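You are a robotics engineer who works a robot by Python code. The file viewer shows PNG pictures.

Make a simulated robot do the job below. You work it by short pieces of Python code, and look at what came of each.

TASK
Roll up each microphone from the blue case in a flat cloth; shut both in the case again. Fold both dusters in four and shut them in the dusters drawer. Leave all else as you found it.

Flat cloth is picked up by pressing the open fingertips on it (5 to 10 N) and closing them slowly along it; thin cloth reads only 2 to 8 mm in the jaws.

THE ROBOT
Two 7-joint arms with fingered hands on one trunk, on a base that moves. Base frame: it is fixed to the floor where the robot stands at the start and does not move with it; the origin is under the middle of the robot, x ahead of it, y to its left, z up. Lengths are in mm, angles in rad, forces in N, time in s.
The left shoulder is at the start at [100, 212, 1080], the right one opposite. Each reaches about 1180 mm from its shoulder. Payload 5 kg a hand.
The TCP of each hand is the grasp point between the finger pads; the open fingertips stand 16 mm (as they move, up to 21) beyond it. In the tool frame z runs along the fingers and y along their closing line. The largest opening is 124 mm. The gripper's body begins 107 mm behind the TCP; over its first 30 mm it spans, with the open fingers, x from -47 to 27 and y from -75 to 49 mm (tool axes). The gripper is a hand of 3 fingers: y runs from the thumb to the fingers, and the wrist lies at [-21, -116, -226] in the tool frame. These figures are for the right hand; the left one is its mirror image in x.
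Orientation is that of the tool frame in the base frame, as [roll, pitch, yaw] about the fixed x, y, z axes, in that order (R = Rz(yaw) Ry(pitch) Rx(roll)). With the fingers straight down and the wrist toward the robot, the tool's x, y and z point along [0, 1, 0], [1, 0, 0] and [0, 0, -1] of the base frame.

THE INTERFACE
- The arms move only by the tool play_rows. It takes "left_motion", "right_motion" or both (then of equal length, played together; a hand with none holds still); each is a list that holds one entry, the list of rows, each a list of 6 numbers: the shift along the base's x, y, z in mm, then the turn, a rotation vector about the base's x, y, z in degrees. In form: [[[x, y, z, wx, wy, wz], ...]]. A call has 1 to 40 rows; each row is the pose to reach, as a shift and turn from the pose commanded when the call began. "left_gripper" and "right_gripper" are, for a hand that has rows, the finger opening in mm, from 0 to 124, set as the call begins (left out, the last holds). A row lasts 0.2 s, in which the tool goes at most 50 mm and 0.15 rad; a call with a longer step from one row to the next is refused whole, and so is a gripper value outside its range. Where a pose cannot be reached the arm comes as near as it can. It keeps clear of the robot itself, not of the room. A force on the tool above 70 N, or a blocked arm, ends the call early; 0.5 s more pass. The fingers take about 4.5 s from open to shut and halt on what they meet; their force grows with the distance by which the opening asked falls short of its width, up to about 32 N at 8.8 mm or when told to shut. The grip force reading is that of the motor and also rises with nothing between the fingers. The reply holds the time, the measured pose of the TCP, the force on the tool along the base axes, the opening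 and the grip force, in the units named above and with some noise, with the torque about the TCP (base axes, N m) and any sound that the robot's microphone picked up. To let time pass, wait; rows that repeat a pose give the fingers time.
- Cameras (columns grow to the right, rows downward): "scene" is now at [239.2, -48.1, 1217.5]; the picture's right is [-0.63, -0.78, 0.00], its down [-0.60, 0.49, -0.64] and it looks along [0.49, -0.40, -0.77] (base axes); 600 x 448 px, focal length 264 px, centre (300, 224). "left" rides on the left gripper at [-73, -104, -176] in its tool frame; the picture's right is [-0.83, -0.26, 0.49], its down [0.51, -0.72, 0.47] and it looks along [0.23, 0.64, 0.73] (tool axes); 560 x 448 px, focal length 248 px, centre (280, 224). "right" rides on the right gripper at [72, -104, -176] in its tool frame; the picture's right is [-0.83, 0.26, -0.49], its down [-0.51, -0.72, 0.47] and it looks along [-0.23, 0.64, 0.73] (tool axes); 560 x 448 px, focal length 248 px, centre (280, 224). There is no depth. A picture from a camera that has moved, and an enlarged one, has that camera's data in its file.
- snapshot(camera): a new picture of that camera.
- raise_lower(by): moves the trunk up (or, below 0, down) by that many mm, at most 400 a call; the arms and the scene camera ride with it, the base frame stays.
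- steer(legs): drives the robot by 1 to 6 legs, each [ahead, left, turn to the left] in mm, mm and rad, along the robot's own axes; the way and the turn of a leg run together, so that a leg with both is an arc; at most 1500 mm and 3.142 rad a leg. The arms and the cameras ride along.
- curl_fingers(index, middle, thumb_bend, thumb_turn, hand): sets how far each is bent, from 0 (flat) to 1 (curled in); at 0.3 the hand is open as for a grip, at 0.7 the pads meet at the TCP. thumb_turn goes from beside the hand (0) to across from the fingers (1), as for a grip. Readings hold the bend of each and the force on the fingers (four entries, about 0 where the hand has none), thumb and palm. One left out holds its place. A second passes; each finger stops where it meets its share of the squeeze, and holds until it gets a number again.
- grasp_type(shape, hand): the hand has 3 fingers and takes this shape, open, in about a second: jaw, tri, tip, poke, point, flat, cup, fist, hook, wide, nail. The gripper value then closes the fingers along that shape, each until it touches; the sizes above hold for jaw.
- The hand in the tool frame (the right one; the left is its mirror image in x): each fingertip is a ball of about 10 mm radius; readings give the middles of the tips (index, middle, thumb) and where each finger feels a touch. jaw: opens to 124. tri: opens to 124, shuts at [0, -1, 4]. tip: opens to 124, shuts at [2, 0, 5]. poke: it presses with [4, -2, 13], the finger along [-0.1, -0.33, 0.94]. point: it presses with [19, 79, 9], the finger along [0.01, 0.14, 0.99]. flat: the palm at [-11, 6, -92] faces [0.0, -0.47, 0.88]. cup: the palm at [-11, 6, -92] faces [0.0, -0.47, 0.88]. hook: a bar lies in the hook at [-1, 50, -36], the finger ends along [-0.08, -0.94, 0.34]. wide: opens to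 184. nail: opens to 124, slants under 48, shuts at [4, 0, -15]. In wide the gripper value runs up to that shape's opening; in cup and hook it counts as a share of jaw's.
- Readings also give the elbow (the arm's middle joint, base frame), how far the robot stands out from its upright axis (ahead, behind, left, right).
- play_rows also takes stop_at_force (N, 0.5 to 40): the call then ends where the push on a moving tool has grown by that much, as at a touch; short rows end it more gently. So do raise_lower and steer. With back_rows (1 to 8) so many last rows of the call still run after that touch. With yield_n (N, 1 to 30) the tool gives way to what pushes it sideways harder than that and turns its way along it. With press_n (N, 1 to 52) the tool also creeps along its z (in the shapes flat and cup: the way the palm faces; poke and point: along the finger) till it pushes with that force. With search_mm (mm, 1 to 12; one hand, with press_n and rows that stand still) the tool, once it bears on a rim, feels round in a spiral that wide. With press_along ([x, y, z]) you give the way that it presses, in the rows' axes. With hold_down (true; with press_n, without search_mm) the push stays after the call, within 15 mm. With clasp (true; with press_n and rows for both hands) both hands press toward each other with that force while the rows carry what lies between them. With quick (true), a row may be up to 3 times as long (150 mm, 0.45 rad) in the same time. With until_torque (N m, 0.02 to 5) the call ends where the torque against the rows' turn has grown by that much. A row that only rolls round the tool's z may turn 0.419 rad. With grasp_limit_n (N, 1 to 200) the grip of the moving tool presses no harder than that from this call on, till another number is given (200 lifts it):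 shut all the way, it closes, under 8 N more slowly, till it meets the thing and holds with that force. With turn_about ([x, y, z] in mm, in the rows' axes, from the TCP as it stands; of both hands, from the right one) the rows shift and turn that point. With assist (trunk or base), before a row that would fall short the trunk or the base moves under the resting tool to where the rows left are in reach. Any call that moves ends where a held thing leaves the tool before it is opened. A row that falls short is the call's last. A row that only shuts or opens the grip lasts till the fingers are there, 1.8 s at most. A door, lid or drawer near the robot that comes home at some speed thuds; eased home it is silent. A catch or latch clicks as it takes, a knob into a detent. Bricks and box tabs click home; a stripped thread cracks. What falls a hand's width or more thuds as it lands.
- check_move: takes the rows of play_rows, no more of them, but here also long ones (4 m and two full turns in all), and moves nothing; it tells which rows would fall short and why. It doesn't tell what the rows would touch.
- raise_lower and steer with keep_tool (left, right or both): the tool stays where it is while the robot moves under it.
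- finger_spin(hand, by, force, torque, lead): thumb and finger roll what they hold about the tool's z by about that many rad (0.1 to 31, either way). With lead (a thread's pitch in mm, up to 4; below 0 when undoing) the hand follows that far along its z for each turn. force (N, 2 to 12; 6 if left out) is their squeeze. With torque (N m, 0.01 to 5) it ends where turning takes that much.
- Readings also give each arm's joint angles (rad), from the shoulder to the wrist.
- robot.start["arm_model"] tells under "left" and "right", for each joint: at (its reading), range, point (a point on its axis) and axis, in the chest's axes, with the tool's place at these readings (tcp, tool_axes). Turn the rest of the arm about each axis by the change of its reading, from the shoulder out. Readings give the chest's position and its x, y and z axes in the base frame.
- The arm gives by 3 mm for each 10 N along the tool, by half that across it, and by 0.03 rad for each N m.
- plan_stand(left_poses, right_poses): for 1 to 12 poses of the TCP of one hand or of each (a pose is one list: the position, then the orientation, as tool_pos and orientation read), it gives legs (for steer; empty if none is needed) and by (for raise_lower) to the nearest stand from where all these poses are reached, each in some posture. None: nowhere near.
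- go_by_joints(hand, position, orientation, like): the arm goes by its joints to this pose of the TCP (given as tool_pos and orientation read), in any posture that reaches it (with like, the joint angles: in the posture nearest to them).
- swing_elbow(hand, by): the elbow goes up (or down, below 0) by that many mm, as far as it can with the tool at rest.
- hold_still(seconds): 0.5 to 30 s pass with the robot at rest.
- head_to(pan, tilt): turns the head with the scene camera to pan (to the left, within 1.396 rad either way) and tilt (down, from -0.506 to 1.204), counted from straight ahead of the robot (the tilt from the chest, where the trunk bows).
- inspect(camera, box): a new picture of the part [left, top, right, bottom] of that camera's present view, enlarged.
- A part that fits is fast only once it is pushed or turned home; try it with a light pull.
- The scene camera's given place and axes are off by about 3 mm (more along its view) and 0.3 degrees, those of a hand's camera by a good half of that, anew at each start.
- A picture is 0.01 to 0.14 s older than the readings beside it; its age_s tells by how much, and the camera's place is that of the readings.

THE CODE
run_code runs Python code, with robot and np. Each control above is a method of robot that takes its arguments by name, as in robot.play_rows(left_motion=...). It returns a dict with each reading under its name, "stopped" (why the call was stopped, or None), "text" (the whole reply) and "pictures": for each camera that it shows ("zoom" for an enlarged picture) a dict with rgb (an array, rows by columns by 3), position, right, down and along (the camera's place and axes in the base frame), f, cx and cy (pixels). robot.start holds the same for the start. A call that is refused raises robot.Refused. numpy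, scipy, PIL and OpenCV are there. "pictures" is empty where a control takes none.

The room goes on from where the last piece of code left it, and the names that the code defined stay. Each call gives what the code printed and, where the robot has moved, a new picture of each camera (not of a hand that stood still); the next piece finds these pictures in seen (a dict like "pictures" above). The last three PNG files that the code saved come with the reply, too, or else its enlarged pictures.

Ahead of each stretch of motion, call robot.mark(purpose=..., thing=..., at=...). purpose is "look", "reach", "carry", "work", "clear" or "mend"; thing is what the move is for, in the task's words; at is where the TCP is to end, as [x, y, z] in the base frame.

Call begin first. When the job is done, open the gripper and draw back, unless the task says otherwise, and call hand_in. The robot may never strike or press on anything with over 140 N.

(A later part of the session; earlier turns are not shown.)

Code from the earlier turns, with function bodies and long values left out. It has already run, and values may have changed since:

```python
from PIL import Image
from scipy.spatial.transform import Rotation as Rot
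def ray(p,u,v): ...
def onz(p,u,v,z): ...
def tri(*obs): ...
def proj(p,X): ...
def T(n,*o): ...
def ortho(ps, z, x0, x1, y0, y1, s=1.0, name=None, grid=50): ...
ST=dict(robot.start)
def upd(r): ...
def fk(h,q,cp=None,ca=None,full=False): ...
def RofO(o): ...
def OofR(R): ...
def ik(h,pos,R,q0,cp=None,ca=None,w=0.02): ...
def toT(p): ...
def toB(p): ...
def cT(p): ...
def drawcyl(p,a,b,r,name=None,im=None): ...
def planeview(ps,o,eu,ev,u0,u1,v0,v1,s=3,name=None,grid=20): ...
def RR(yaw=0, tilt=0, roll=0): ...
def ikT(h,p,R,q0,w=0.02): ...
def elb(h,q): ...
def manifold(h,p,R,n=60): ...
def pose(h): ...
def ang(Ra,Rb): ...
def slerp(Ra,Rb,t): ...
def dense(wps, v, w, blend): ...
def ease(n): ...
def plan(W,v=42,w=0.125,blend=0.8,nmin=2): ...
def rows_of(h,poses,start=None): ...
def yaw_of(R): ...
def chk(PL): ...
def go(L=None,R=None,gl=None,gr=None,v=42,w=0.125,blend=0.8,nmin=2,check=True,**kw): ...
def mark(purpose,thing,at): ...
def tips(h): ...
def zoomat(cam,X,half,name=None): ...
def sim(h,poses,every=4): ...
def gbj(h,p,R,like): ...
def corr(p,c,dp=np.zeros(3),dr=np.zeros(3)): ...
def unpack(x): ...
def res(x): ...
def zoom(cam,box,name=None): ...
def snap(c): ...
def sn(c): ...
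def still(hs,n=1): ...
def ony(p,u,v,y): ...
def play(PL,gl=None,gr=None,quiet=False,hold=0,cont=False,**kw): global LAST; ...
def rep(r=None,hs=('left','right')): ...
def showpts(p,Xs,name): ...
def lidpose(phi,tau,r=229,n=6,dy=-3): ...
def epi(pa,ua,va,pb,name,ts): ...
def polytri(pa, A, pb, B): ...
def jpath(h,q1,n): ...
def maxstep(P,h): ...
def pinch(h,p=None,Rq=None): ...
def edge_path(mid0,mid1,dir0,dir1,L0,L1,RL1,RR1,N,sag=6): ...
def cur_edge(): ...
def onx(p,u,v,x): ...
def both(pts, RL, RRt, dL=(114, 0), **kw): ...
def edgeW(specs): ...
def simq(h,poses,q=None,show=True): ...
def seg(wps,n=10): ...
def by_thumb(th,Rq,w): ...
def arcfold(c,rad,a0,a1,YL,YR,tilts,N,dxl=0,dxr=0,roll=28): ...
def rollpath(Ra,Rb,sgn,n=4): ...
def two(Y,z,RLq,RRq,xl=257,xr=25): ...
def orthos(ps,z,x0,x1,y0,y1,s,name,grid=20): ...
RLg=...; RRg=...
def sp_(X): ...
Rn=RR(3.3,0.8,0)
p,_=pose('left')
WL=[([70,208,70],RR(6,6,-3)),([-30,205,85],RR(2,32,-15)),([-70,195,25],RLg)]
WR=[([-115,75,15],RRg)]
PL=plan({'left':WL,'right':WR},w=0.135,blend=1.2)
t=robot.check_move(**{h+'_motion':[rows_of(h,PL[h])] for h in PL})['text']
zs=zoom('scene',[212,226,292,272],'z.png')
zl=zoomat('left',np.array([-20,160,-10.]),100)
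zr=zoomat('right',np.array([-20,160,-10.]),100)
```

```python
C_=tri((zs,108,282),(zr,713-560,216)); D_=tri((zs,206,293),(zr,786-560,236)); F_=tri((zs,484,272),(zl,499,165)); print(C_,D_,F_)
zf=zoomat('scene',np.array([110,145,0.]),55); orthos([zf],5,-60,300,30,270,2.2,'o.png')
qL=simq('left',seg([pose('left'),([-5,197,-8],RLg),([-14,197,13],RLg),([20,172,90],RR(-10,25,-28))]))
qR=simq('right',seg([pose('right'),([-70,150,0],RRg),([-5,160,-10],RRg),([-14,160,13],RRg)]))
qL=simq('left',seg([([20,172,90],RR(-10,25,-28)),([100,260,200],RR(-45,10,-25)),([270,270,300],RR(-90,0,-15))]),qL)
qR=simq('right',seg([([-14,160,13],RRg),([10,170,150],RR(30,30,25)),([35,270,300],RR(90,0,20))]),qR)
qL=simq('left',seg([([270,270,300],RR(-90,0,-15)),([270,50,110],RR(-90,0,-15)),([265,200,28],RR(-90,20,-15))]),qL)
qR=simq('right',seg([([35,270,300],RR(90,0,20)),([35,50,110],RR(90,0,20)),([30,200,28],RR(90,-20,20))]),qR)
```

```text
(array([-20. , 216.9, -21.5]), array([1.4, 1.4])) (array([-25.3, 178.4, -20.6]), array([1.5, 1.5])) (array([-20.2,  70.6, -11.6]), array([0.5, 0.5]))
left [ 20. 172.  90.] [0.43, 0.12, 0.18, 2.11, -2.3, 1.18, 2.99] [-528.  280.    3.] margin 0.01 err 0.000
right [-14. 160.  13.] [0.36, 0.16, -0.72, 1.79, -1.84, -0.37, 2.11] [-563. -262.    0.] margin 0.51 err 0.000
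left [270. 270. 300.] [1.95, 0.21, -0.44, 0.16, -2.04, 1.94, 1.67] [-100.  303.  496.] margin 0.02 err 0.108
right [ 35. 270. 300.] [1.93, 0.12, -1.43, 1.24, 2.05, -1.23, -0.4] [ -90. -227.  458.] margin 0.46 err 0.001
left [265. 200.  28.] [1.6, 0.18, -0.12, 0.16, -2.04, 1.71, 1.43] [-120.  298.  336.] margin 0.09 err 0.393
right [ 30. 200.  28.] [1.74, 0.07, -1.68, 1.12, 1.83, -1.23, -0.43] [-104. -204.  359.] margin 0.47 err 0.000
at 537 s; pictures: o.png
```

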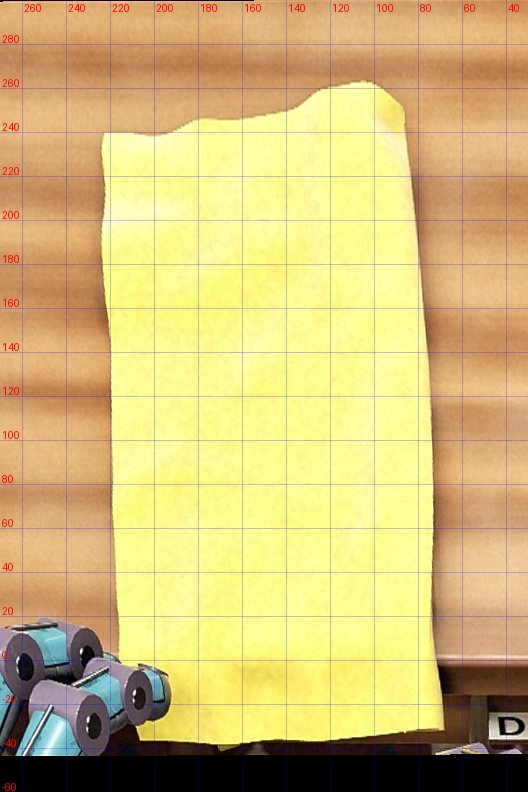

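```python
RLc=RR(-45,15,-28)
def tst(WL,WR):
    t=robot.check_move(left_motion=[rows_of('left',WL)],right_motion=[rows_of('right',WR)])['text']; print(t[:700])
for xl,xr,RLh in [(220,-14,RR(-80,0,-12)),(255,22,RR(-70,0,-8))]:
    RRh=RR(88,0,15)
    WL=[([-5,202,-8],RLg),([-15,202,13],RLg),([10,185,55],RR(-20,42,-28)),([55,152,78],RLc),([55,152,78],RLc),([55,152,78],RLc),([90,220,190],RR(-60,8,-22)),([xl,268,300],RLh),([xl,50,110],RLh),([xl,200,28],RR(-75,20,-12))]
    WR=[pose('right')]*4+[([-5,160,-10],RRg),([-14,160,13],RRg),([-14,200,170],RR(40,30,22)),([xr,268,300],RRh),([xr,50,110],RRh),([xr,200,28],RR(90,-20,15))]
    simq('left',seg([pose('left')]+WL)); simq('right',seg([pose('right')]+WR))
    tst(seg([pose('left')]+WL,3),seg([pose('right')]+WR,3))
```

```text
left [220. 200.  28.] [1.4, 0.5, -0.87, 0.79, -1.17, 1.35, 1.82] [-199.  423.  257.] margin 0.01 err 0.189
right [-14. 200.  28.] [1.84, 0.12, -1.83, 1.35, 1.82, -1.06, -0.31] [ -96. -228.  399.] margin 0.45 err 0.001
left hand would fall short: row 10, 11 (row 10: joint 7 at its end (1 is at the shoulder); short by 21.0 mm and 0.227 rad; another posture of the arm reaches the last pose; with assist the robot looks for a place from which the rows are in reach)
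left fingertips at the last pose, as now bent (base frame): [[768.0, -235.0, 840.0], [792.0, -233.0, 836.0], [765.0, -163.0, 814.0]]
right fingertips at the last pose, as now bent (base frame): [[533.0, -141.0, 816.0], [556.0, -146.0, 810.0], [534.0, -207.0, 839.0]]
left [255. 200.  28.] [1.5, 0.38, -0.87, 0.5, -1.19, 1.42, 1.7] [-159.  369.  286.] margin 0.01 err 0.189
right [ 22. 200.  28.] [1.82, 0.09, -1.8, 1.22, 1.85, -1.1, -0.4] [ -96. -213.  393.] margin 0.45 err 0.001
left hand would fall short: row 10 (row 10: joint 7 at its end (1 is at the shoulder); short by 21.0 mm and 0.227 rad; another posture of the arm reaches the last pose; with assist the robot looks for a place from which the rows are in reach)
left fingertips at the last pose, as now bent (base frame): [[803.0, -239.0, 840.0], [826.0, -237.0, 836.0], [800.0, -166.0, 814.0]]
right fingertips at the last pose, as now bent (base frame): [[569.0, -145.0, 816.0], [591.0, -150.0, 810.0], [570.0, -211.0, 839.0]]
at 537 s; pictures: scene
```

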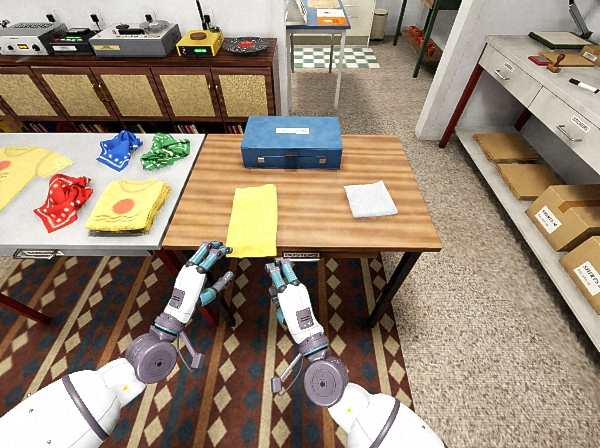

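```python
def swing_sim(h,p,Rq,q,sgn,n=14,step=0.12):
    out=[]; q=np.array(q,float); prev=None
    for i in range(n):
        J=np.zeros((6,7)); p0,R0q=fk(h,q)
        for k in range(7):
            dq=q.copy(); dq[k]+=1e-5; p1,R1q=fk(h,dq); J[:3,k]=(p1-p0)/1e-5/300; J[3:,k]=Rot.from_matrix(R1q@R0q.T).as_rotvec()/1e-5
        nv=np.linalg.svd(J)[2][-1]
        if prev is None:
            if np.sign(elb(h,q+1e-3*nv)[2]-elb(h,q)[2])!=sgn: nv=-nv
        elif nv@prev<0: nv=-nv
        prev=nv; q,_=ikT(h,p,Rq,q+step*nv); out.append(q.copy())
    return out
pL,RL_=pose('left')
Q=swing_sim('left',pL,RL_,ST['left_joint angles'],-1,24,0.15)
xl=220; RLh=RR(-80,0,-12)
WL=[([-5,202,-8],RLg),([-15,202,13],RLg),([10,185,55],RR(-20,42,-28)),([55,152,78],RLc),([90,220,190],RR(-60,8,-22)),([xl,268,300],RLh)]
for q_ in Q[1::3]:
    print(np.round(q_,2).tolist(),elb('left',q_).round(),end=' -> '); simq('left',seg([(pL,RL_)]+WL),q_)
```

```text
[0.07, 0.76, -0.37, 2.02, -2.19, -0.44, 2.94] [-660.  535.  131.] -> left [220. 268. 300.] [1.8, 0.59, -1.01, 0.91, -1.31, 1.69, 2.17] [-161.  457.  420.] margin 0.01 err 0.189
[0.05, 0.73, -0.34, 2.02, -2.26, -0.41, 2.99] [-668.  524.  123.] -> left [220. 268. 300.] [1.8, 0.59, -1.01, 0.91, -1.31, 1.69, 2.17] [-161.  457.  420.] margin 0.01 err 0.189
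[0.05, 0.73, -0.34, 2.02, -2.26, -0.41, 2.99] [-668.  524.  123.] -> left [220. 268. 300.] [1.8, 0.59, -1.01, 0.91, -1.31, 1.69, 2.17] [-161.  457.  420.] margin 0.01 err 0.189
[0.05, 0.73, -0.34, 2.02, -2.26, -0.41, 2.99] [-668.  524.  123.] -> left [220. 268. 300.] [1.8, 0.59, -1.01, 0.91, -1.31, 1.69, 2.17] [-161.  457.  420.] margin 0.01 err 0.189
[0.05, 0.73, -0.34, 2.02, -2.26, -0.41, 2.99] [-668.  524.  123.] -> left [220. 268. 300.] [1.8, 0.59, -1.01, 0.91, -1.31, 1.69, 2.17] [-161.  457.  420.] margin 0.01 err 0.189
[0.05, 0.73, -0.34, 2.02, -2.26, -0.41, 2.99] [-668.  524.  123.] -> left [220. 268. 300.] [1.8, 0.59, -1.01, 0.91, -1.31, 1.69, 2.17] [-161.  457.  420.] margin 0.01 err 0.189
[0.05, 0.73, -0.34, 2.02, -2.26, -0.41, 2.99] [-668.  524.  123.] -> left [220. 268. 300.] [1.8, 0.59, -1.01, 0.91, -1.31, 1.69, 2.17] [-161.  457.  420.] margin 0.01 err 0.189
[0.05, 0.73, -0.34, 2.02, -2.26, -0.41, 2.99] [-668.  524.  123.] -> left [220. 268. 300.] [1.8, 0.59, -1.01, 0.91, -1.31, 1.69, 2.17] [-161.  457.  420.] margin 0.01 err 0.189
at 537 s; pictures: none, as the robot has not moved
```

```python
Q=swing_sim('left',pL,RL_,ST['left_joint angles'],+1,18,0.15)
for q_ in Q[2::3]:
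    print(np.round(q_,2).tolist(),elb('left',q_).round(),end=' -> '); simq('left',seg([(pL,RL_)]+WL),q_)
print()
for RLg2,mid in [(RLg,RR(-35,55,-20)),(RLg,RR(-30,45,-10)),(RLg,RR(-45,50,-28)),(RR(-15,62,-15),RR(-30,40,-10)),(RR(-20,62,-5),RR(-35,40,0)),(RR(0,62,0),RR(-20,40,0)),(RR(-30,62,0),RR(-40,40,0))]:
    WL2=[([-5,202,-8],RLg2),([-15,202,13],RLg2),([10,185,55],mid),([55,152,78],RR(-50,15,-15)),([90,220,190],RR(-60,8,-15)),([xl,268,300],RLh)]
    simq('left',seg([(pL,RL_)]+WL2))
```

```text
[0.31, 1.0, -0.76, 2.02, -1.82, -0.72, 2.7] [-575.  604.  197.] -> left [220. 268. 300.] [1.8, 0.59, -1.01, 0.91, -1.31, 1.69, 2.17] [-161.  457.  420.] margin 0.01 err 0.189
[0.55, 1.09, -1.07, 2.02, -1.7, -0.87, 2.66] [-523.  625.  233.] -> left [220. 268. 300.] [1.8, 0.59, -1.01, 0.91, -1.31, 1.69, 2.17] [-161.  457.  420.] margin 0.01 err 0.189
[0.81, 1.13, -1.4, 2.02, -1.62, -1.01, 2.65] [-476.  633.  263.] -> left [220. 268. 300.] [1.8, 0.59, -1.01, 0.91, -1.31, 1.69, 2.17] [-161.  457.  420.] margin 0.01 err 0.189
[1.08, 1.13, -1.73, 2.02, -1.55, -1.13, 2.65] [-432.  634.  290.] -> left [220. 268. 300.] [1.8, 0.59, -1.01, 0.91, -1.31, 1.69, 2.17] [-161.  457.  420.] margin 0.01 err 0.189
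[1.35, 1.1, -2.05, 2.02, -1.48, -1.26, 2.65] [-384.  626.  317.] -> left [220. 268. 300.] [1.8, 0.59, -1.01, 0.91, -1.31, 1.69, 2.17] [-161.  457.  420.] margin 0.01 err 0.189
[1.59, 1.0, -2.37, 2.02, -1.39, -1.42, 2.68] [-326.  606.  347.] -> left [220. 268. 300.] [1.8, 0.59, -1.01, 0.91, -1.31, 1.69, 2.17] [-161.  457.  420.] margin 0.01 err 0.189

left [220. 268. 300.] [1.95, 0.64, -1.38, 0.91, -1.03, 1.56, 2.11] [-167.  473.  470.] margin 0.01 err 0.413
left [220. 268. 300.] [1.75, 0.56, -0.87, 0.91, -1.42, 1.75, 2.18] [-158.  446.  401.] margin 0.06 err 0.000
left [220. 268. 300.] [1.94, 0.64, -1.37, 0.91, -1.04, 1.56, 2.11] [-167.  473.  468.] margin 0.01 err 1.130
left [220. 268. 300.] [1.71, 0.53, -0.77, 0.91, -1.5, 1.79, 2.18] [-156.  438.  389.] margin 0.06 err 0.000
left [220. 268. 300.] [1.68, 0.49, -0.65, 0.91, -1.6, 1.84, 2.19] [-152.  425.  375.] margin 0.17 err 0.000
left [220. 268. 300.] [1.98, 0.64, -1.45, 0.91, 2.16, -1.54, -1.04] [-168.  474.  479.] margin 0.27 err 0.001
left [220. 268. 300.] [1.73, 0.55, -0.83, 0.91, -1.45, 1.76, 2.18] [-157.  443.  396.] margin 0.11 err 0.000
at 537 s; pictures: none, as the robot has not moved
```

```python
RL0=RR(0,62,0); RLc=RR(-45,15,-15); RLh=RR(-80,0,-10); RRh=RR(88,0,15); xr=-14
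WL=[([-16,201,-8],RL0),([-15,201,13],RL0),([10,185,55],RR(-20,40,0)),([55,152,78],RLc),([55,152,78],RLc),([55,152,78],RLc),([90,220,190],RR(-60,8,-15)),([xl,268,300],RLh),([xl,50,110],RLh),([xl,200,28],RR(-75,20,-12))]
WR=[pose('right')]*4+[([-5,160,-10],RRg),([-14,160,13],RRg),([-14,200,170],RR(40,30,22)),([xr,268,300],RRh),([xr,50,110],RRh),([xr,200,28],RR(90,-20,15))]
sim('left',seg([pose('left')]+WL),5)
tst(seg([pose('left')]+WL,4),seg([pose('right')]+WR,4))
```

```text
0 [-64.1 195.8  21.2] [0.12, 0.81, -0.47, 2.02, -1.98, -0.52, 2.73] [-639.  551.  142.] 0.0
5 [-37.4 198.7   5. ] [0.07, 0.55, -0.33, 2.01, -1.84, -0.41, 2.3] [-676.  455.   76.] 0.0
10 [-15.9 201.   -5.9] [0.08, 0.35, -0.26, 1.98, -1.78, -0.4, 1.99] [-685.  370.   38.] 0.0
15 [-15.4 201.    4.6] [0.08, 0.33, -0.24, 2.0, -1.75, -0.37, 1.94] [-688.  363.   36.] 0.0
20 [-12.5 199.4  17.2] [0.08, 0.33, -0.21, 2.05, -1.52, -0.29, 1.73] [-687.  363.   36.] 0.0
25 [  0.  191.4  38.2] [0.27, 0.75, -0.46, 2.14, -0.77, -0.49, 1.34] [-590.  529.  115.] 0.0
30 [ 14.5 181.7  57.3] [0.61, 1.02, -0.73, 2.15, -0.24, -0.5, 1.18] [-493.  609.  215.] 0.0
35 [ 37.  165.2  68.8] [1.31, 1.13, -1.35, 2.02, 0.64, -0.31, 0.71] [-385.  634.  337.] 0.0
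40 [ 55. 152.  78.] [1.59, 1.05, -1.55, 1.84, 1.74, -0.43, -0.24] [-323.  612.  373.] 0.0
45 [ 55. 152.  78.] [1.59, 1.05, -1.55, 1.84, 1.74, -0.43, -0.24] [-323.  612.  373.] 0.0
50 [ 55. 152.  78.] [1.59, 1.05, -1.55, 1.84, 1.74, -0.43, -0.24] [-323.  612.  373.] 0.0
55 [ 55. 152.  78.] [1.59, 1.05, -1.55, 1.84, 1.74, -0.43, -0.24] [-323.  612.  373.] 0.0
60 [ 58.5 158.8  89.2] [1.59, 1.05, -1.52, 1.82, 1.8, -0.48, -0.3] [-323.  613.  376.] 0.0
65 [ 76.  192.8 145.2] [1.65, 1.04, -1.44, 1.72, 1.99, -0.75, -0.5] [-313.  610.  394.] 0.0
70 [103.  224.8 201. ] [1.74, 0.99, -1.39, 1.57, 2.09, -1.02, -0.64] [-286.  595.  413.] 0.0
75 [168.  248.8 256. ] [1.85, 0.82, -1.38, 1.27, 2.11, -1.3, -0.83] [-224.  543.  439.] 0.0
80 [220.  246.2 281. ] [1.93, 0.65, -1.39, 0.98, 2.09, -1.48, -1.01] [-169.  476.  461.] 0.0
85 [220.  137.2 186. ] [1.83, 0.54, -1.43, 1.04, 2.05, -1.3, -0.95] [-149.  434.  416.] 0.0
90 [220.   65.  101.8] [1.73, 0.44, -1.44, 0.99, 2.03, -1.17, -0.97] [-138.  391.  370.] 0.0
95 [220.  140.   60.8] [1.6, 0.54, -1.32, 0.93, 2.16, -1.17, -1.19] [-171.  433.  327.] 0.0
99 [220. 200.  28.] [1.51, 0.56, -1.22, 0.79, 2.28, -1.24, -1.39] [-189.  443.  297.] 0.0
every row is in reach
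left fingertips at the last pose, as now bent (base frame): [[768.0, -235.0, 840.0], [792.0, -233.0, 836.0], [765.0, -163.0, 814.0]]
right fingertips at the last pose, as now bent (base frame): [[533.0, -141.0, 816.0], [556.0, -146.0, 810.0], [534.0, -207.0, 839.0]]
at 537 s; pictures: scene
```

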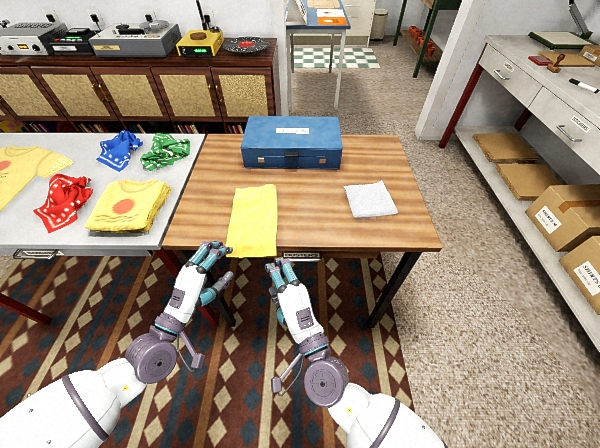

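```python
SC=[(-30,-42),(-14,-42),(0,-41),(-1,-37.5),(-8,-33),(-13,-26),(-16,-16),(-18,-6)]
def scoop(Y,Rq,w): return [(by_thumb([x,Y,z_],Rq,w),Rq) for x,z_ in SC]
def closing(Y,Rq,w,t0=(-18,-6),t1=(-18.5,2)):
    n=int(np.ceil(w/5.5)); out=[]
    for i in range(1,n+2):
        t=min(1,i/n); out.append((by_thumb([t0[0]+(t1[0]-t0[0])*t,Y,t0[1]+(t1[1]-t0[1])*t],Rq,w*(1-t)),Rq))
    return out
S=scoop(199,RL0,56)
mark('reach','yellow duster',S[-1][0])
PL=plan({'left':[S[0]]},v=25,w=0.11); PL['left']+=S[1:]
print(maxstep(PL['left'],'left'))
play(PL)
zr=zoomat('right',np.array([-15,190,-5.]),90); zs=zoom('scene',[205,226,285,286],'z.png')
Image.fromarray(zr['rgb']).save('h.png'); print(np.round(tips('left'),1))
```

```text
(np.float64(16.0), np.float64(0.0971620069366972))
L p [ -3.1 199.1  29.6] z^ [0.88, -0.01, -0.47] yaw 0 F [ 0.   0.  -0.1] w 56.5 g 0.1 elb [-691.  308.   21.] q [0.08, 0.21, -0.14, 2.04, -1.64, -0.21, 1.77]
[[ 19.2 190.6  60.4]
 [ 18.5 215.1  61. ]
 [-19.1 198.8  -6.5]]
at 541 s; pictures: scene, left, z.png, h.png
```

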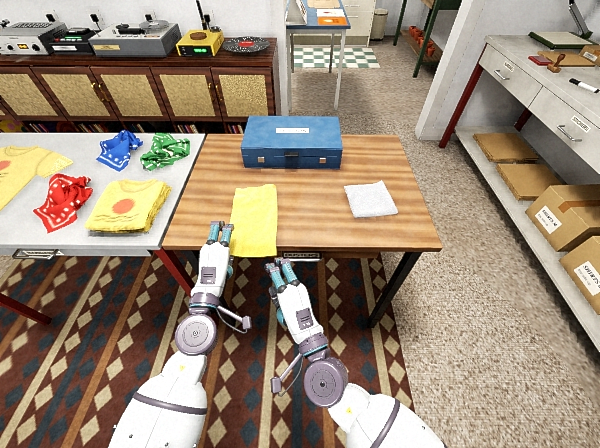

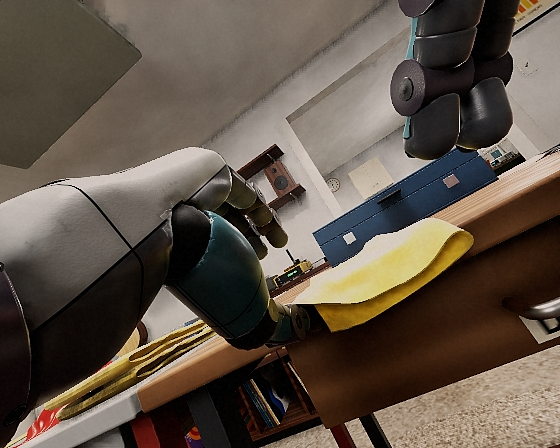

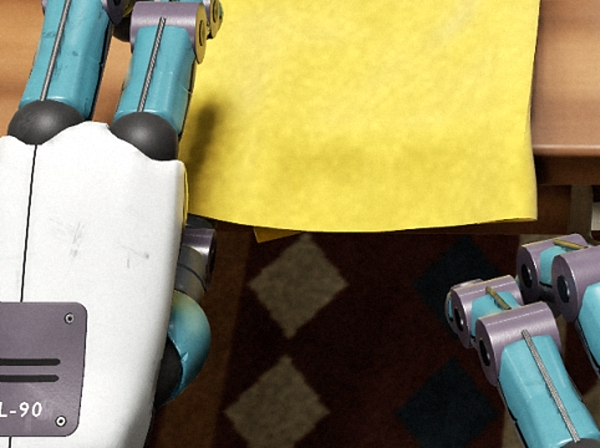

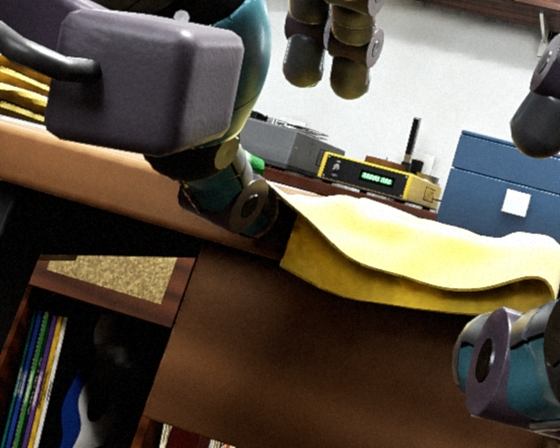

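```python
play({'left':closing(199,RL0,56,t1=(-17.5,3))},gl=0,hold=1,grasp_limit_n=20)
W=[([8,188,55],RR(-15,42,-8)),([55,155,78],RLc)]
PL=plan({'left':W},v=20,w=0.11); sim('left',PL['left'],2)
print(robot.check_move(left_motion=[rows_of('left',PL['left'])])['text'][:300])
zr=zoomat('right',np.array([-15,190,-5.]),90,'h.png')
```

```text
L p [-15.3 199.   14.9] z^ [0.89, 0.01, -0.47] yaw -0 F [ 0.  -0.1 -0.1] w 0.0 g 20.5 elb [-696.  338.   30.] q [0.06, 0.28, -0.2, 2.02, -1.76, -0.31, 1.91]
0 [-14.2 198.4  16.9] [0.06, 0.26, -0.17, 2.04, -1.69, -0.25, 1.84] [-697.  329.   28.] 0.0
2 [ -5.9 194.5  31.2] [0.17, 0.59, -0.35, 2.11, -1.03, -0.41, 1.48] [-635.  472.   77.] 0.0
4 [  3.6 190.1  47.5] [0.35, 0.87, -0.52, 2.14, -0.62, -0.46, 1.41] [-561.  568.  152.] 0.0
6 [ 15.1 183.   58.5] [0.63, 1.05, -0.75, 2.13, -0.26, -0.41, 1.32] [-491.  618.  229.] 0.0
8 [ 28.4 173.7  65. ] [1.06, 1.14, -1.14, 2.06, 0.19, -0.31, 1.09] [-423.  637.  304.] 0.0
10 [ 41.7 164.3  71.5] [1.72, 1.12, -1.81, 1.97, 0.73, -0.15, 0.79] [-343.  631.  406.] 0.001
12 [ 53.3 156.2  77.2] [1.68, 1.06, -1.67, 1.85, 1.76, -0.35, -0.23] [-321.  616.  393.] 0.0
13 [ 55. 155.  78.] [1.67, 1.05, -1.66, 1.83, 1.81, -0.39, -0.27] [-318.  613.  391.] 0.0
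every row is in reach
left fingertips at the last pose, as now bent (base frame): [[598.0, -239.0, 879.0], [615.0, -219.0, 873.0], [597.0, -222.0, 873.0]]
at 544 s; pictures: scene, left, h.png
```

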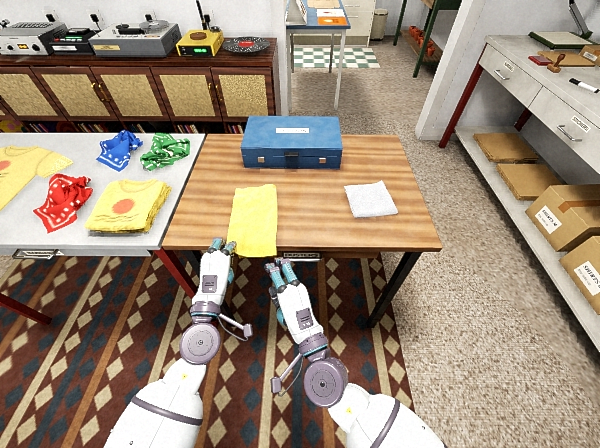

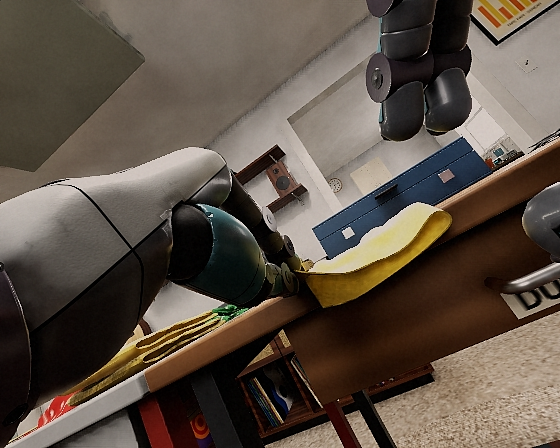

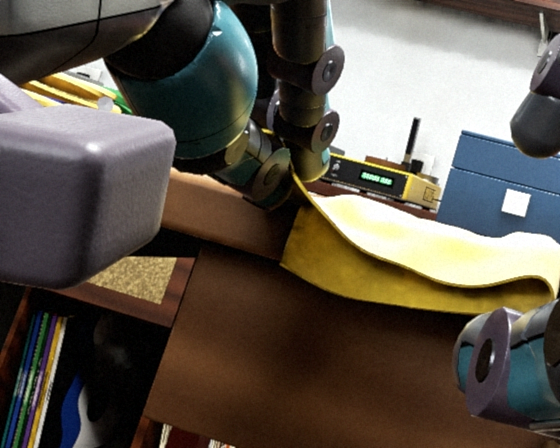

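```python
RLc=RR(-45,15,-8)
W=[([6,184,52],RR(-17,42,0)),([55,155,78],RLc)]
PL=plan({'left':W},v=20,w=0.1); sim('left',PL['left'],3)
t=robot.check_move(left_motion=[rows_of('left',PL['left'])])['text']; assert t.startswith('every')
mark('work','yellow duster',[55,155,78])
play(PL,cont=True)
zr=zoomat('right',np.array([-15,160,5.]),100,'h.png'); zs=zoom('scene',[205,215,295,282],'z.png')
```

```text
0 [-14.2 198.2  16.9] [0.06, 0.25, -0.17, 2.04, -1.69, -0.25, 1.83] [-698.  327.   28.] 0.0
3 [ -1.5 189.3  38.9] [0.26, 0.73, -0.45, 2.15, -0.79, -0.51, 1.33] [-594.  521.  108.] 0.0
6 [ 15.1 178.6  56.8] [0.62, 1.01, -0.73, 2.16, -0.22, -0.52, 1.15] [-491.  606.  211.] 0.0
9 [ 35.  166.8  67.4] [1.13, 1.11, -1.16, 2.07, 0.45, -0.41, 0.77] [-404.  630.  304.] 0.0
12 [ 53.3 156.   77.1] [1.49, 1.07, -1.44, 1.92, 1.31, -0.44, 0.08] [-339.  618.  357.] 0.0
13 [ 55. 155.  78.] [1.51, 1.06, -1.45, 1.9, 1.37, -0.46, 0.02] [-335.  615.  359.] 0.0
L p [ 54.9 154.7  77.9] z^ [0.09, -0.29, -0.95] yaw -45 F [-0.2  0.4  0.2] w 0.0 g 20.1 elb [-346.  612.  332.] q [1.38, 1.04, -1.29, 1.9, 1.37, -0.52, -0.02]
at 547 s; pictures: scene, left, h.png, z.png
```

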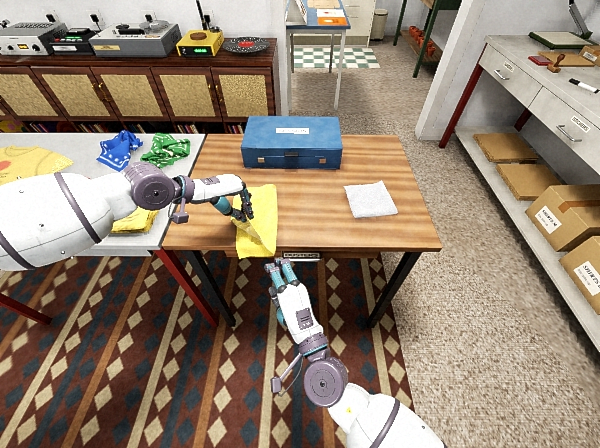

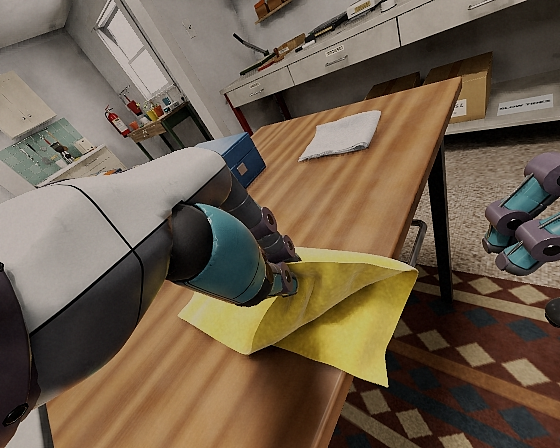

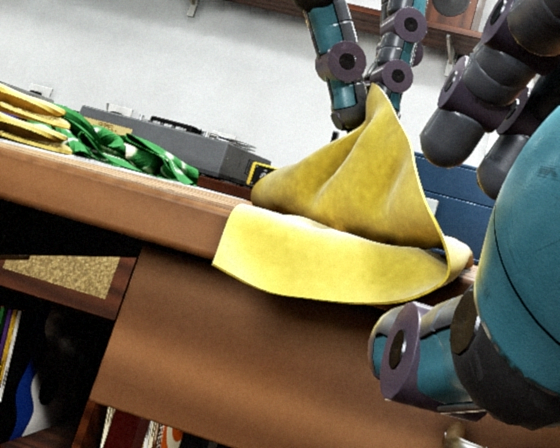

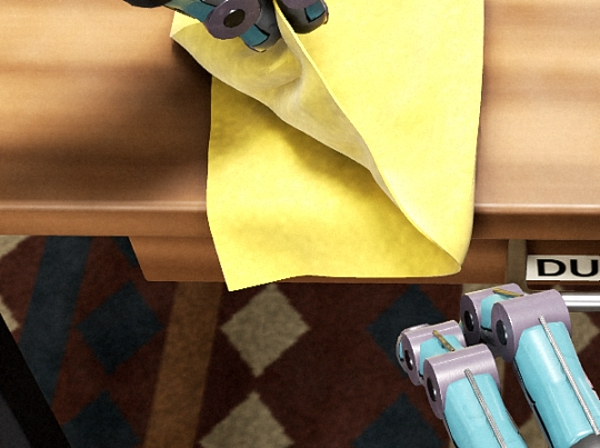

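```python
a=snap('left'); print('D',tri((zs,229,291),(zr,213,264),(a,387,386)), 'side at edge',onz(zs,207,205,5))
for rl in (0,12):
    RR0=RR(0,62,rl); S=scoop(163,RR0,50); RRh=RR(88,0,rl)
    WR=[S[0],S[-1],closing(163,RR0,50)[-1],([-14,200,170],RR(40,30,rl)),([xr,268,300],RRh),([xr,50,110],RRh),([xr,200,28],RR(90,-20,rl))]
    sim('right',seg([pose('right')]+WR),10)
    print(robot.check_move(right_motion=[rows_of('right',seg([pose('right')]+WR,5))])['text'][:200])
```

```text
D (array([-24.4, 178.7, -19.9]), array([2.2, 2. , 2. ])) side at edge [  1.1 186.1   5. ]
0 [-104.7   84.    12.2] [0.17, 0.32, -0.71, 2.0, -1.87, -0.45, 2.1] [-649. -339.   22.] 0.0
10 [-14.8 163.   -5.1] [0.24, -0.13, -0.66, 1.69, -1.96, -0.64, 1.68] [-621. -127.    7.] 0.0
20 [ -5.2 163.   25.9] [0.23, -0.17, -0.63, 1.74, -1.91, -0.58, 1.59] [-624. -109.   11.] 0.0
30 [-16.  166.7  28.9] [0.18, -0.2, -0.58, 1.81, -1.8, -0.44, 1.43] [-647.  -97.   17.] 0.0
40 [-14.  206.8 183. ] [0.92, 0.19, -0.81, 2.12, 0.28, -1.19, 0.29] [-315. -271.   74.] 0.0
50 [-14.  246.2 281. ] [1.43, 0.03, -0.82, 1.69, 1.14, -1.63, -0.25] [-149. -194.  245.] 0.0
60 [-14.   65.  101.8] [1.13, 0.38, -0.78, 1.85, 1.15, -1.52, -0.51] [-250. -359.  152.] 0.0
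69 [-14. 200.  28.] [1.26, 0.07, -1.05, 1.52, 0.91, -1.6, -0.42] [-198. -209.  172.] 0.0
right hand would fall short: row 21, 22, 23, 24, 25, 26, 27 (row 21: the arm would meet the other arm; short by 4.0 mm and 0.017 rad; another posture of the arm reaches the last pose; with assist the 
0 [-104.7   84.    12.2] [0.19, 0.34, -0.72, 1.99, -1.87, -0.45, 2.14] [-644. -346.   24.] 0.0
10 [-14.7 162.3  -5.1] [0.27, -0.01, -0.67, 1.74, -1.88, -0.5, 1.83] [-606. -182.   -1.] 0.0
20 [ -5.2 162.3  25.9] [0.26, -0.06, -0.62, 1.79, -1.82, -0.43, 1.71] [-613. -159.    2.] 0.0
30 [-16.  166.1  28.9] [0.24, -0.05, -0.61, 1.86, -1.56, -0.34, 1.46] [-623. -163.    3.] 0.0
40 [-14.  206.8 183. ] [1.19, 0.43, -1.05, 2.07, 0.53, -0.91, 0.62] [-240. -376.  170.] 0.0
50 [-14.  246.2 281. ] [1.66, 0.17, -1.1, 1.56, 1.56, -1.38, -0.18] [-111. -254.  340.] 0.0
60 [-14.   65.  101.8] [1.41, 0.5, -1.12, 1.71, 1.53, -1.3, -0.43] [-194. -409.  253.] 0.0
69 [-14. 200.  28.] [1.5, 0.13, -1.34, 1.38, 1.34, -1.41, -0.29] [-140. -233.  263.] 0.0
right hand would fall short: row 22, 23, 24, 25, 26, 27 (row 22: the arm would meet the other arm; short by 28.0 mm and 0.192 rad; another posture of the arm reaches the last pose; with assist the rob
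at 547 s; pictures: scene
```

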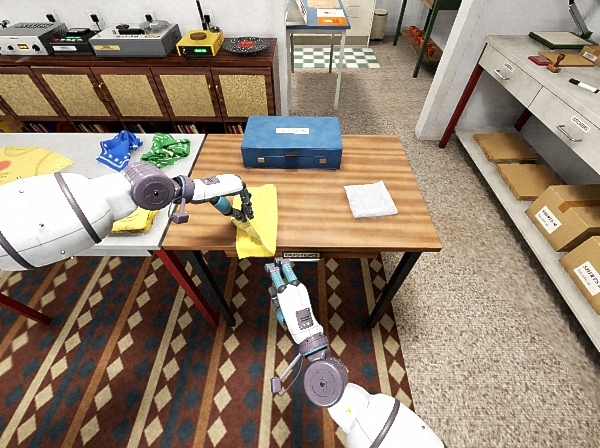

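```python
RR0=RR(0,62,8); S=scoop(165,RR0,50)
PL=plan({'right':[([-60,150,0],RR(0,62,13)),S[0]]},v=30,w=0.11); PL['right']+=S[1:]
t=robot.check_move(right_motion=[rows_of('right',PL['right'])])['text']; assert t.startswith('every'),t
mark('reach','yellow duster',S[-1][0])
play(PL)
zl=zoomat('left',np.array([-10,165,10.]),110,'h.png'); zr=zoomat('right',np.array([-15,150,5.]),100,'r.png'); print(np.round(tips('right'),1))
```

```text
R p [ -3.6 164.3  28. ] z^ [0.87, 0.14, -0.47] yaw -1 F [-0.  -0.8 -0.8] w 49.8 g 0.0 elb [-544. -220.   -2.] q [0.41, 0.08, -0.84, 1.78, -1.58, -0.73, 1.59]
[[ 16.6 172.5  57.1]
 [ 18.3 150.2  54.5]
 [-17.1 165.6  -5.9]]
at 551 s; pictures: scene, right, h.png, r.png
```

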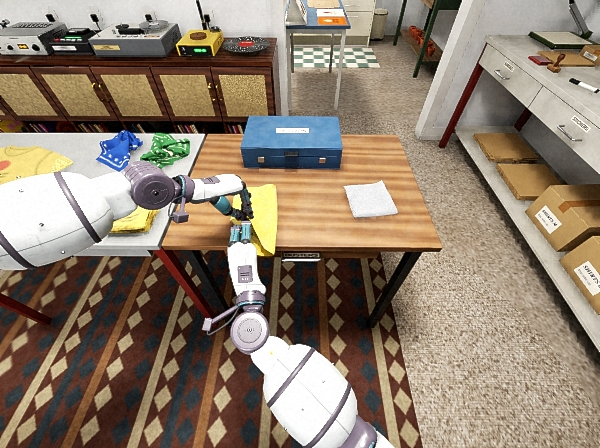

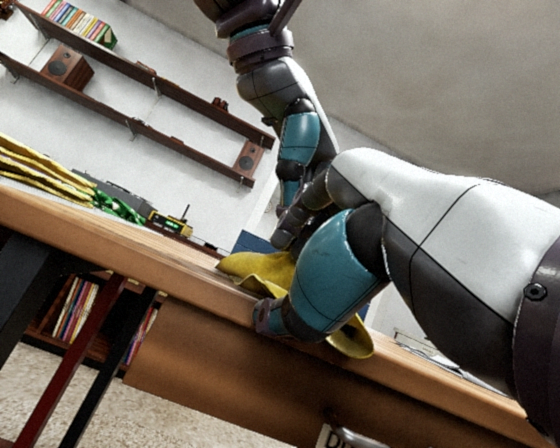

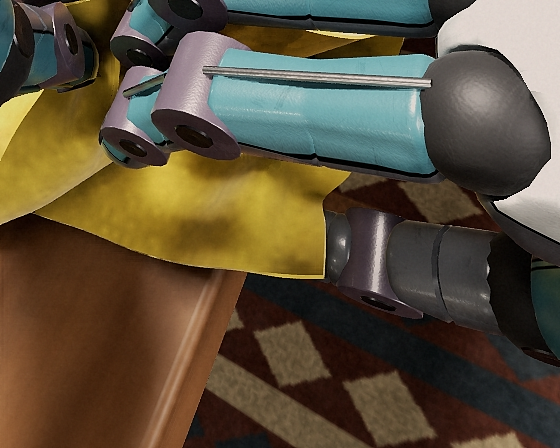

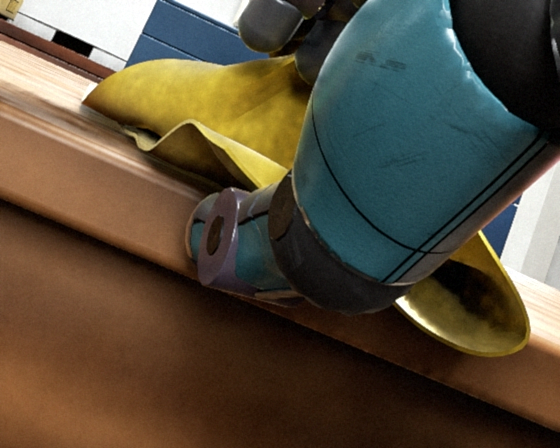

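```python
print([onz(zl,325,278,z_) for z_ in (3,6,10)], onz(zl,328,195,5), onz(zl,243,272,12))
play({'right':closing(164,RR0,50,t1=(-16.5,2))},gr=0,hold=1,grasp_limit_n=20)
zl=zoomat('left',np.array([-10,165,10.]),110,'h.png'); zr=zoomat('right',np.array([-15,150,5.]),100,'r.png'); print(pinch('right'),pinch('left'))
```

```text
[array([-25.1, 172.7,   3. ]), array([-25.9, 173.5,   6. ]), array([-26.9, 174.5,  10. ])] [-19.3 148.9   5. ] [ -5.5 183.8  12. ]
R p [-14.7 164.2  12.5] z^ [0.88, 0.13, -0.46] yaw 0 F [ 0.  -1.1 -0.4] w 0.0 g 20.1 elb [-550. -225.   -3.] q [0.4, 0.09, -0.86, 1.76, -1.64, -0.76, 1.64]
[-10.8 164.8  10.4] [ 55.5 154.   73.6]
at 554 s; pictures: scene, right, h.png, r.png
```

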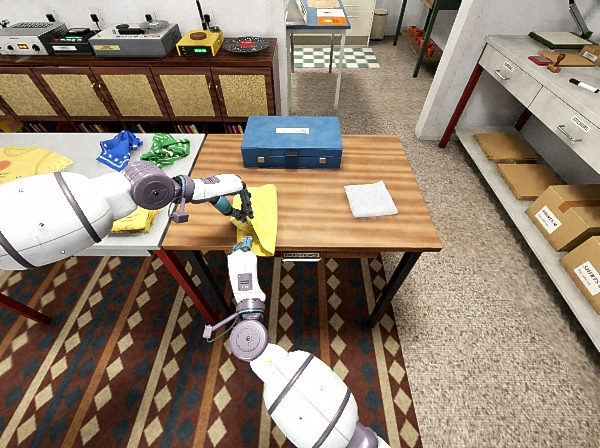

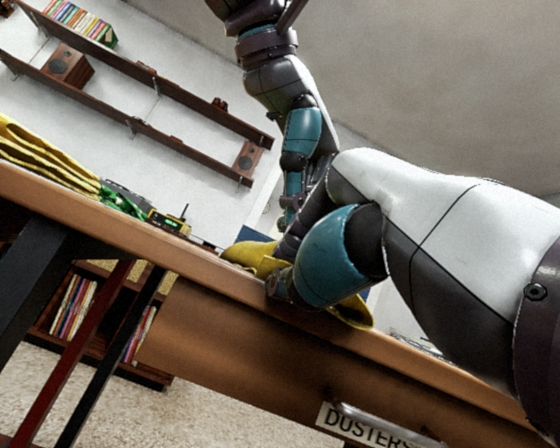

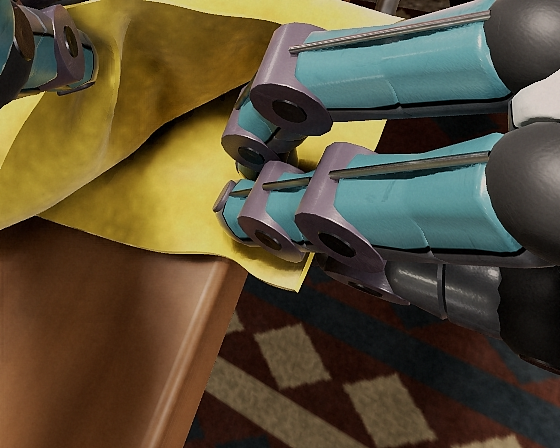

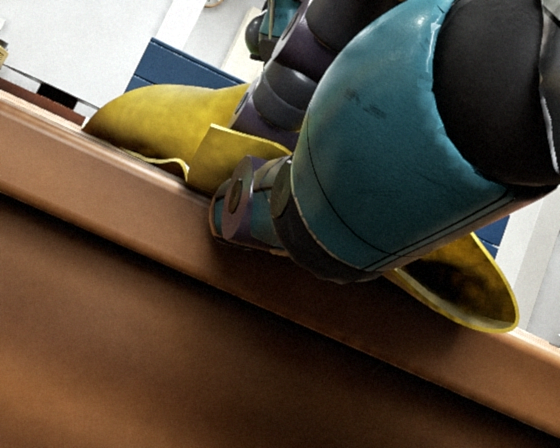

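```python
RLh=RR(-82,0,-12); RRh=RR(88,0,2)
def P_(x,Rq): return (np.array(x,float)-4.5*Rq[:,2],Rq)
WL=[P_([105,190,165],RR(-58,10,-12)),P_([165,240,260],RR(-72,4,-12)),P_([211,262,300],RLh)]
WR=[P_([-16,185,120],RR(25,42,8)),P_([-14,238,245],RR(62,18,5)),P_([-12,262,297],RRh)]
PL=plan({'left':WL,'right':WR},v=30,w=0.12,blend=1.5)
print(len(PL['left']),[round(np.linalg.norm(pinch('left',*a_)-pinch('right',*b_))) for a_,b_ in zip(PL['left'],PL['right'])])
simq('left',PL['left']); simq('right',PL['right'])
t=robot.check_move(**{h+'_motion':[rows_of(h,PL[h])] for h in PL})['text']; print(t[:250]); assert t.startswith('every')
mark('work','yellow duster',PL['left'][-1][0])
play(PL,cont=True)
upd(robot.hold_still(seconds=1.5))
a=snap('left'); b=snap('right')
Image.fromarray(np.hstack([a['rgb'],b['rgb']])).resize((1680,672),Image.BICUBIC).save('h.png')
ys=zoomat('scene',np.array([100,262,150.]),90,'z.png')
```

```text
18 [93, 95, 98, 103, 110, 117, 124, 132, 140, 148, 157, 166, 176, 187, 198, 210, 220, 223]
left [212. 262. 304.] [1.87, 0.62, -1.18, 0.94, 1.97, -1.64, -1.0] [-165.  469.  443.] margin 0.37 err 0.000
right [-12. 262. 301.] [1.71, 0.16, -1.13, 1.63, 1.44, -1.34, -0.15] [-104. -249.  362.] margin 0.38 err 0.000
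every row is in reach
left fingertips at the last pose, as now bent (base frame): [[757.0, -143.0, 1103.0], [784.0, -136.0, 1099.0], [768.0, -129.0, 1102.0]]
right fingertips at the last pose, as now bent (base frame): [[544.0, -107.0, 1099.0], [563.
L p [211.9 261.9 304.6] z^ [-0.2, -0.02, -0.98] yaw -82 F [-0.2  0.4  0.1] w 0.0 g 19.7 elb [-165.  468.  443.] q [1.87, 0.62, -1.18, 0.94, 1.97, -1.64, -1.0]
R p [-12.5 260.8 302.5] z^ [-0.04, -0.0, -1.0] yaw 88 F [ 0.   0.  -0.2] w 0.0 g 20.4 elb [-101. -258.  382.] q [1.76, 0.18, -1.18, 1.63, 1.48, -1.3, -0.14]
at 560 s; pictures: scene, right, left, h.png, z.png
```

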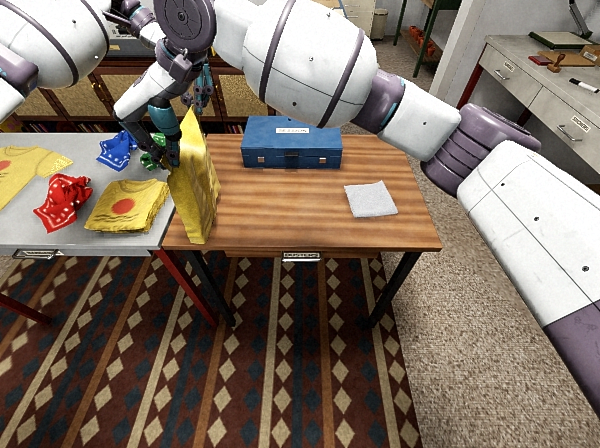

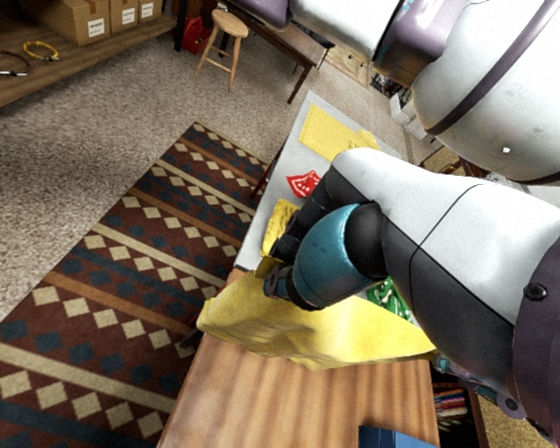

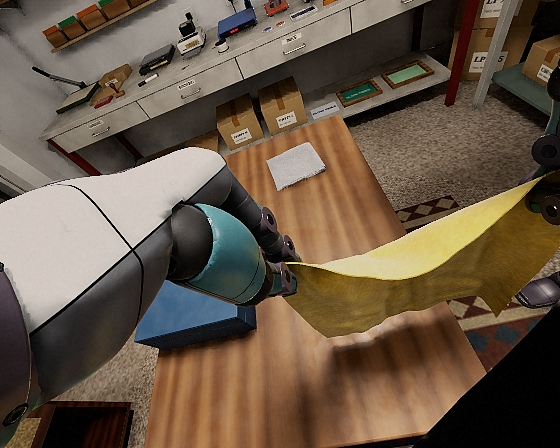

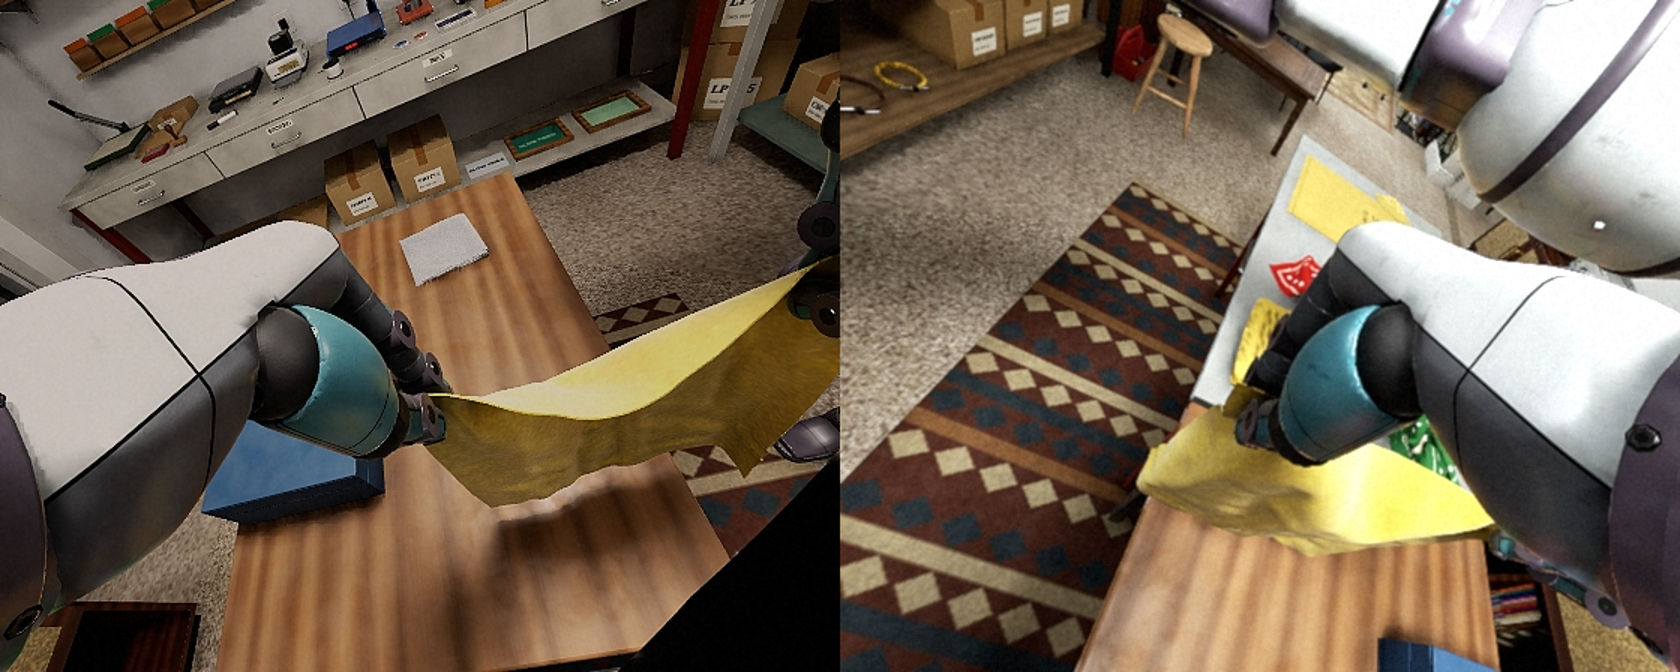

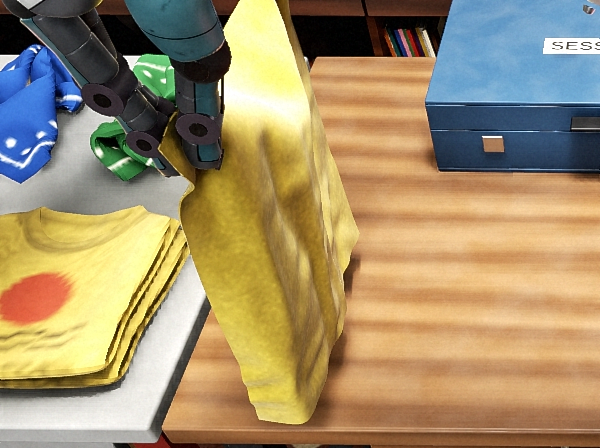

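```python
za=zoom('left',[290,200,560,416],'l.png')
print('far',tri((ys,360,237),(a,328,338))); print('near',tri((ys,258,420),(a,497,317)), tri((ys,258,420),(b,205,302)))
print(polytri(ys,[(352,255),(344,290),(342,330),(330,365),(320,395),(305,423)],a,[(328,338),(365,332),(385,318),(420,310),(445,301),(476,297),(497,317)]))
```

```text
far (array([215. , 262.8,  30.9]), array([1.7, 1.7]))
near (array([-25.4, 290.6,  56.6]), array([1.9, 1.9])) (array([-32.1, 290.6,  64.3]), array([2.1, 2.1]))
[[182.7 264.4  36.1   0. ]
 [126.  257.9  46.6   0. ]
 [ 84.1 253.   39.1   0.1]
 [ 38.7 252.1  45.8   0. ]
 [  5.1 252.6  47.9   0.2]
 [-21.3 259.3  45.6   0.1]]
at 560 s; pictures: l.png
```

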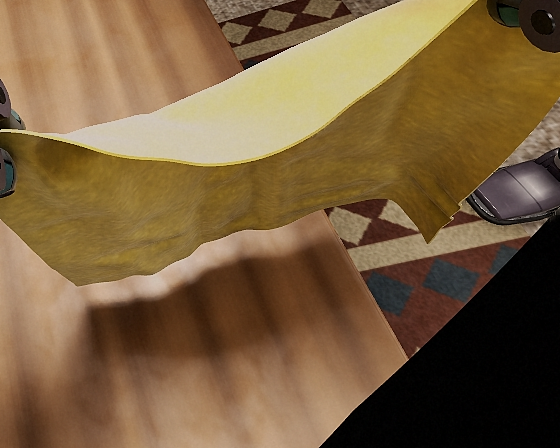

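```python
def eW(specs):
    W={'left':[],'right':[]}
    for m,an,L,dz,Rl,Rr in specs:
        h=np.array([np.cos(np.radians(an)),np.sin(np.radians(an)),0])*L/2+[0,0,dz/2]
        W['left'].append(P_(np.array(m)+h+[0,0,1.5],Rl)); W['right'].append(P_(np.array(m)-h-[0,0,1.5],Rr))
    return W
sp=[((98,244,266),0,229,6,RLh,RRh),((98,190,243),0,230,6,RLh,RRh),((98,128,213),0,230,4,RLh,RRh),((98,72,173),0,230,2,RLh,RRh),((98,30,124),0,230,0,RLh,RRh)]
PL=plan(eW(sp),v=20,blend=1)
t=robot.check_move(**{h+'_motion':[rows_of(h,PL[h])] for h in PL})['text']; print(t[:60],len(PL['left'])); assert t.startswith('every')
mark('work','yellow duster',PL['left'][-1][0])
play(PL,cont=True)
ys=zoomat('scene',np.array([100,130,30.]),70,'z.png')
a=snap('left'); b=snap('right')
Image.fromarray(np.hstack([a['rgb'],b['rgb']])).resize((1680,672),Image.BICUBIC).save('h.png')
orthos([ys,a,b],4,-60,280,0,280,2,'o.png')
```

```text
every row is in reach
left fingertips at the last pose, as n 17
L p [214.3  30.1 129.9] z^ [-0.21, -0.03, -0.98] yaw -82 F [-0.4  0.5  0.4] w 0.0 g 20.1 elb [-129.  357.  358.] q [1.7, 0.37, -1.28, 0.96, 1.88, -1.31, -0.9]
R p [-16.4  30.2 126.5] z^ [-0.04, 0.0, -1.0] yaw 88 F [0.1 0.3 0. ] w 0.0 g 19.7 elb [-210. -466.  289.] q [1.46, 0.64, -1.18, 1.87, 1.49, -1.17, -0.44]
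at 565 s; pictures: scene, right, left, z.png, h.png, o.png
```

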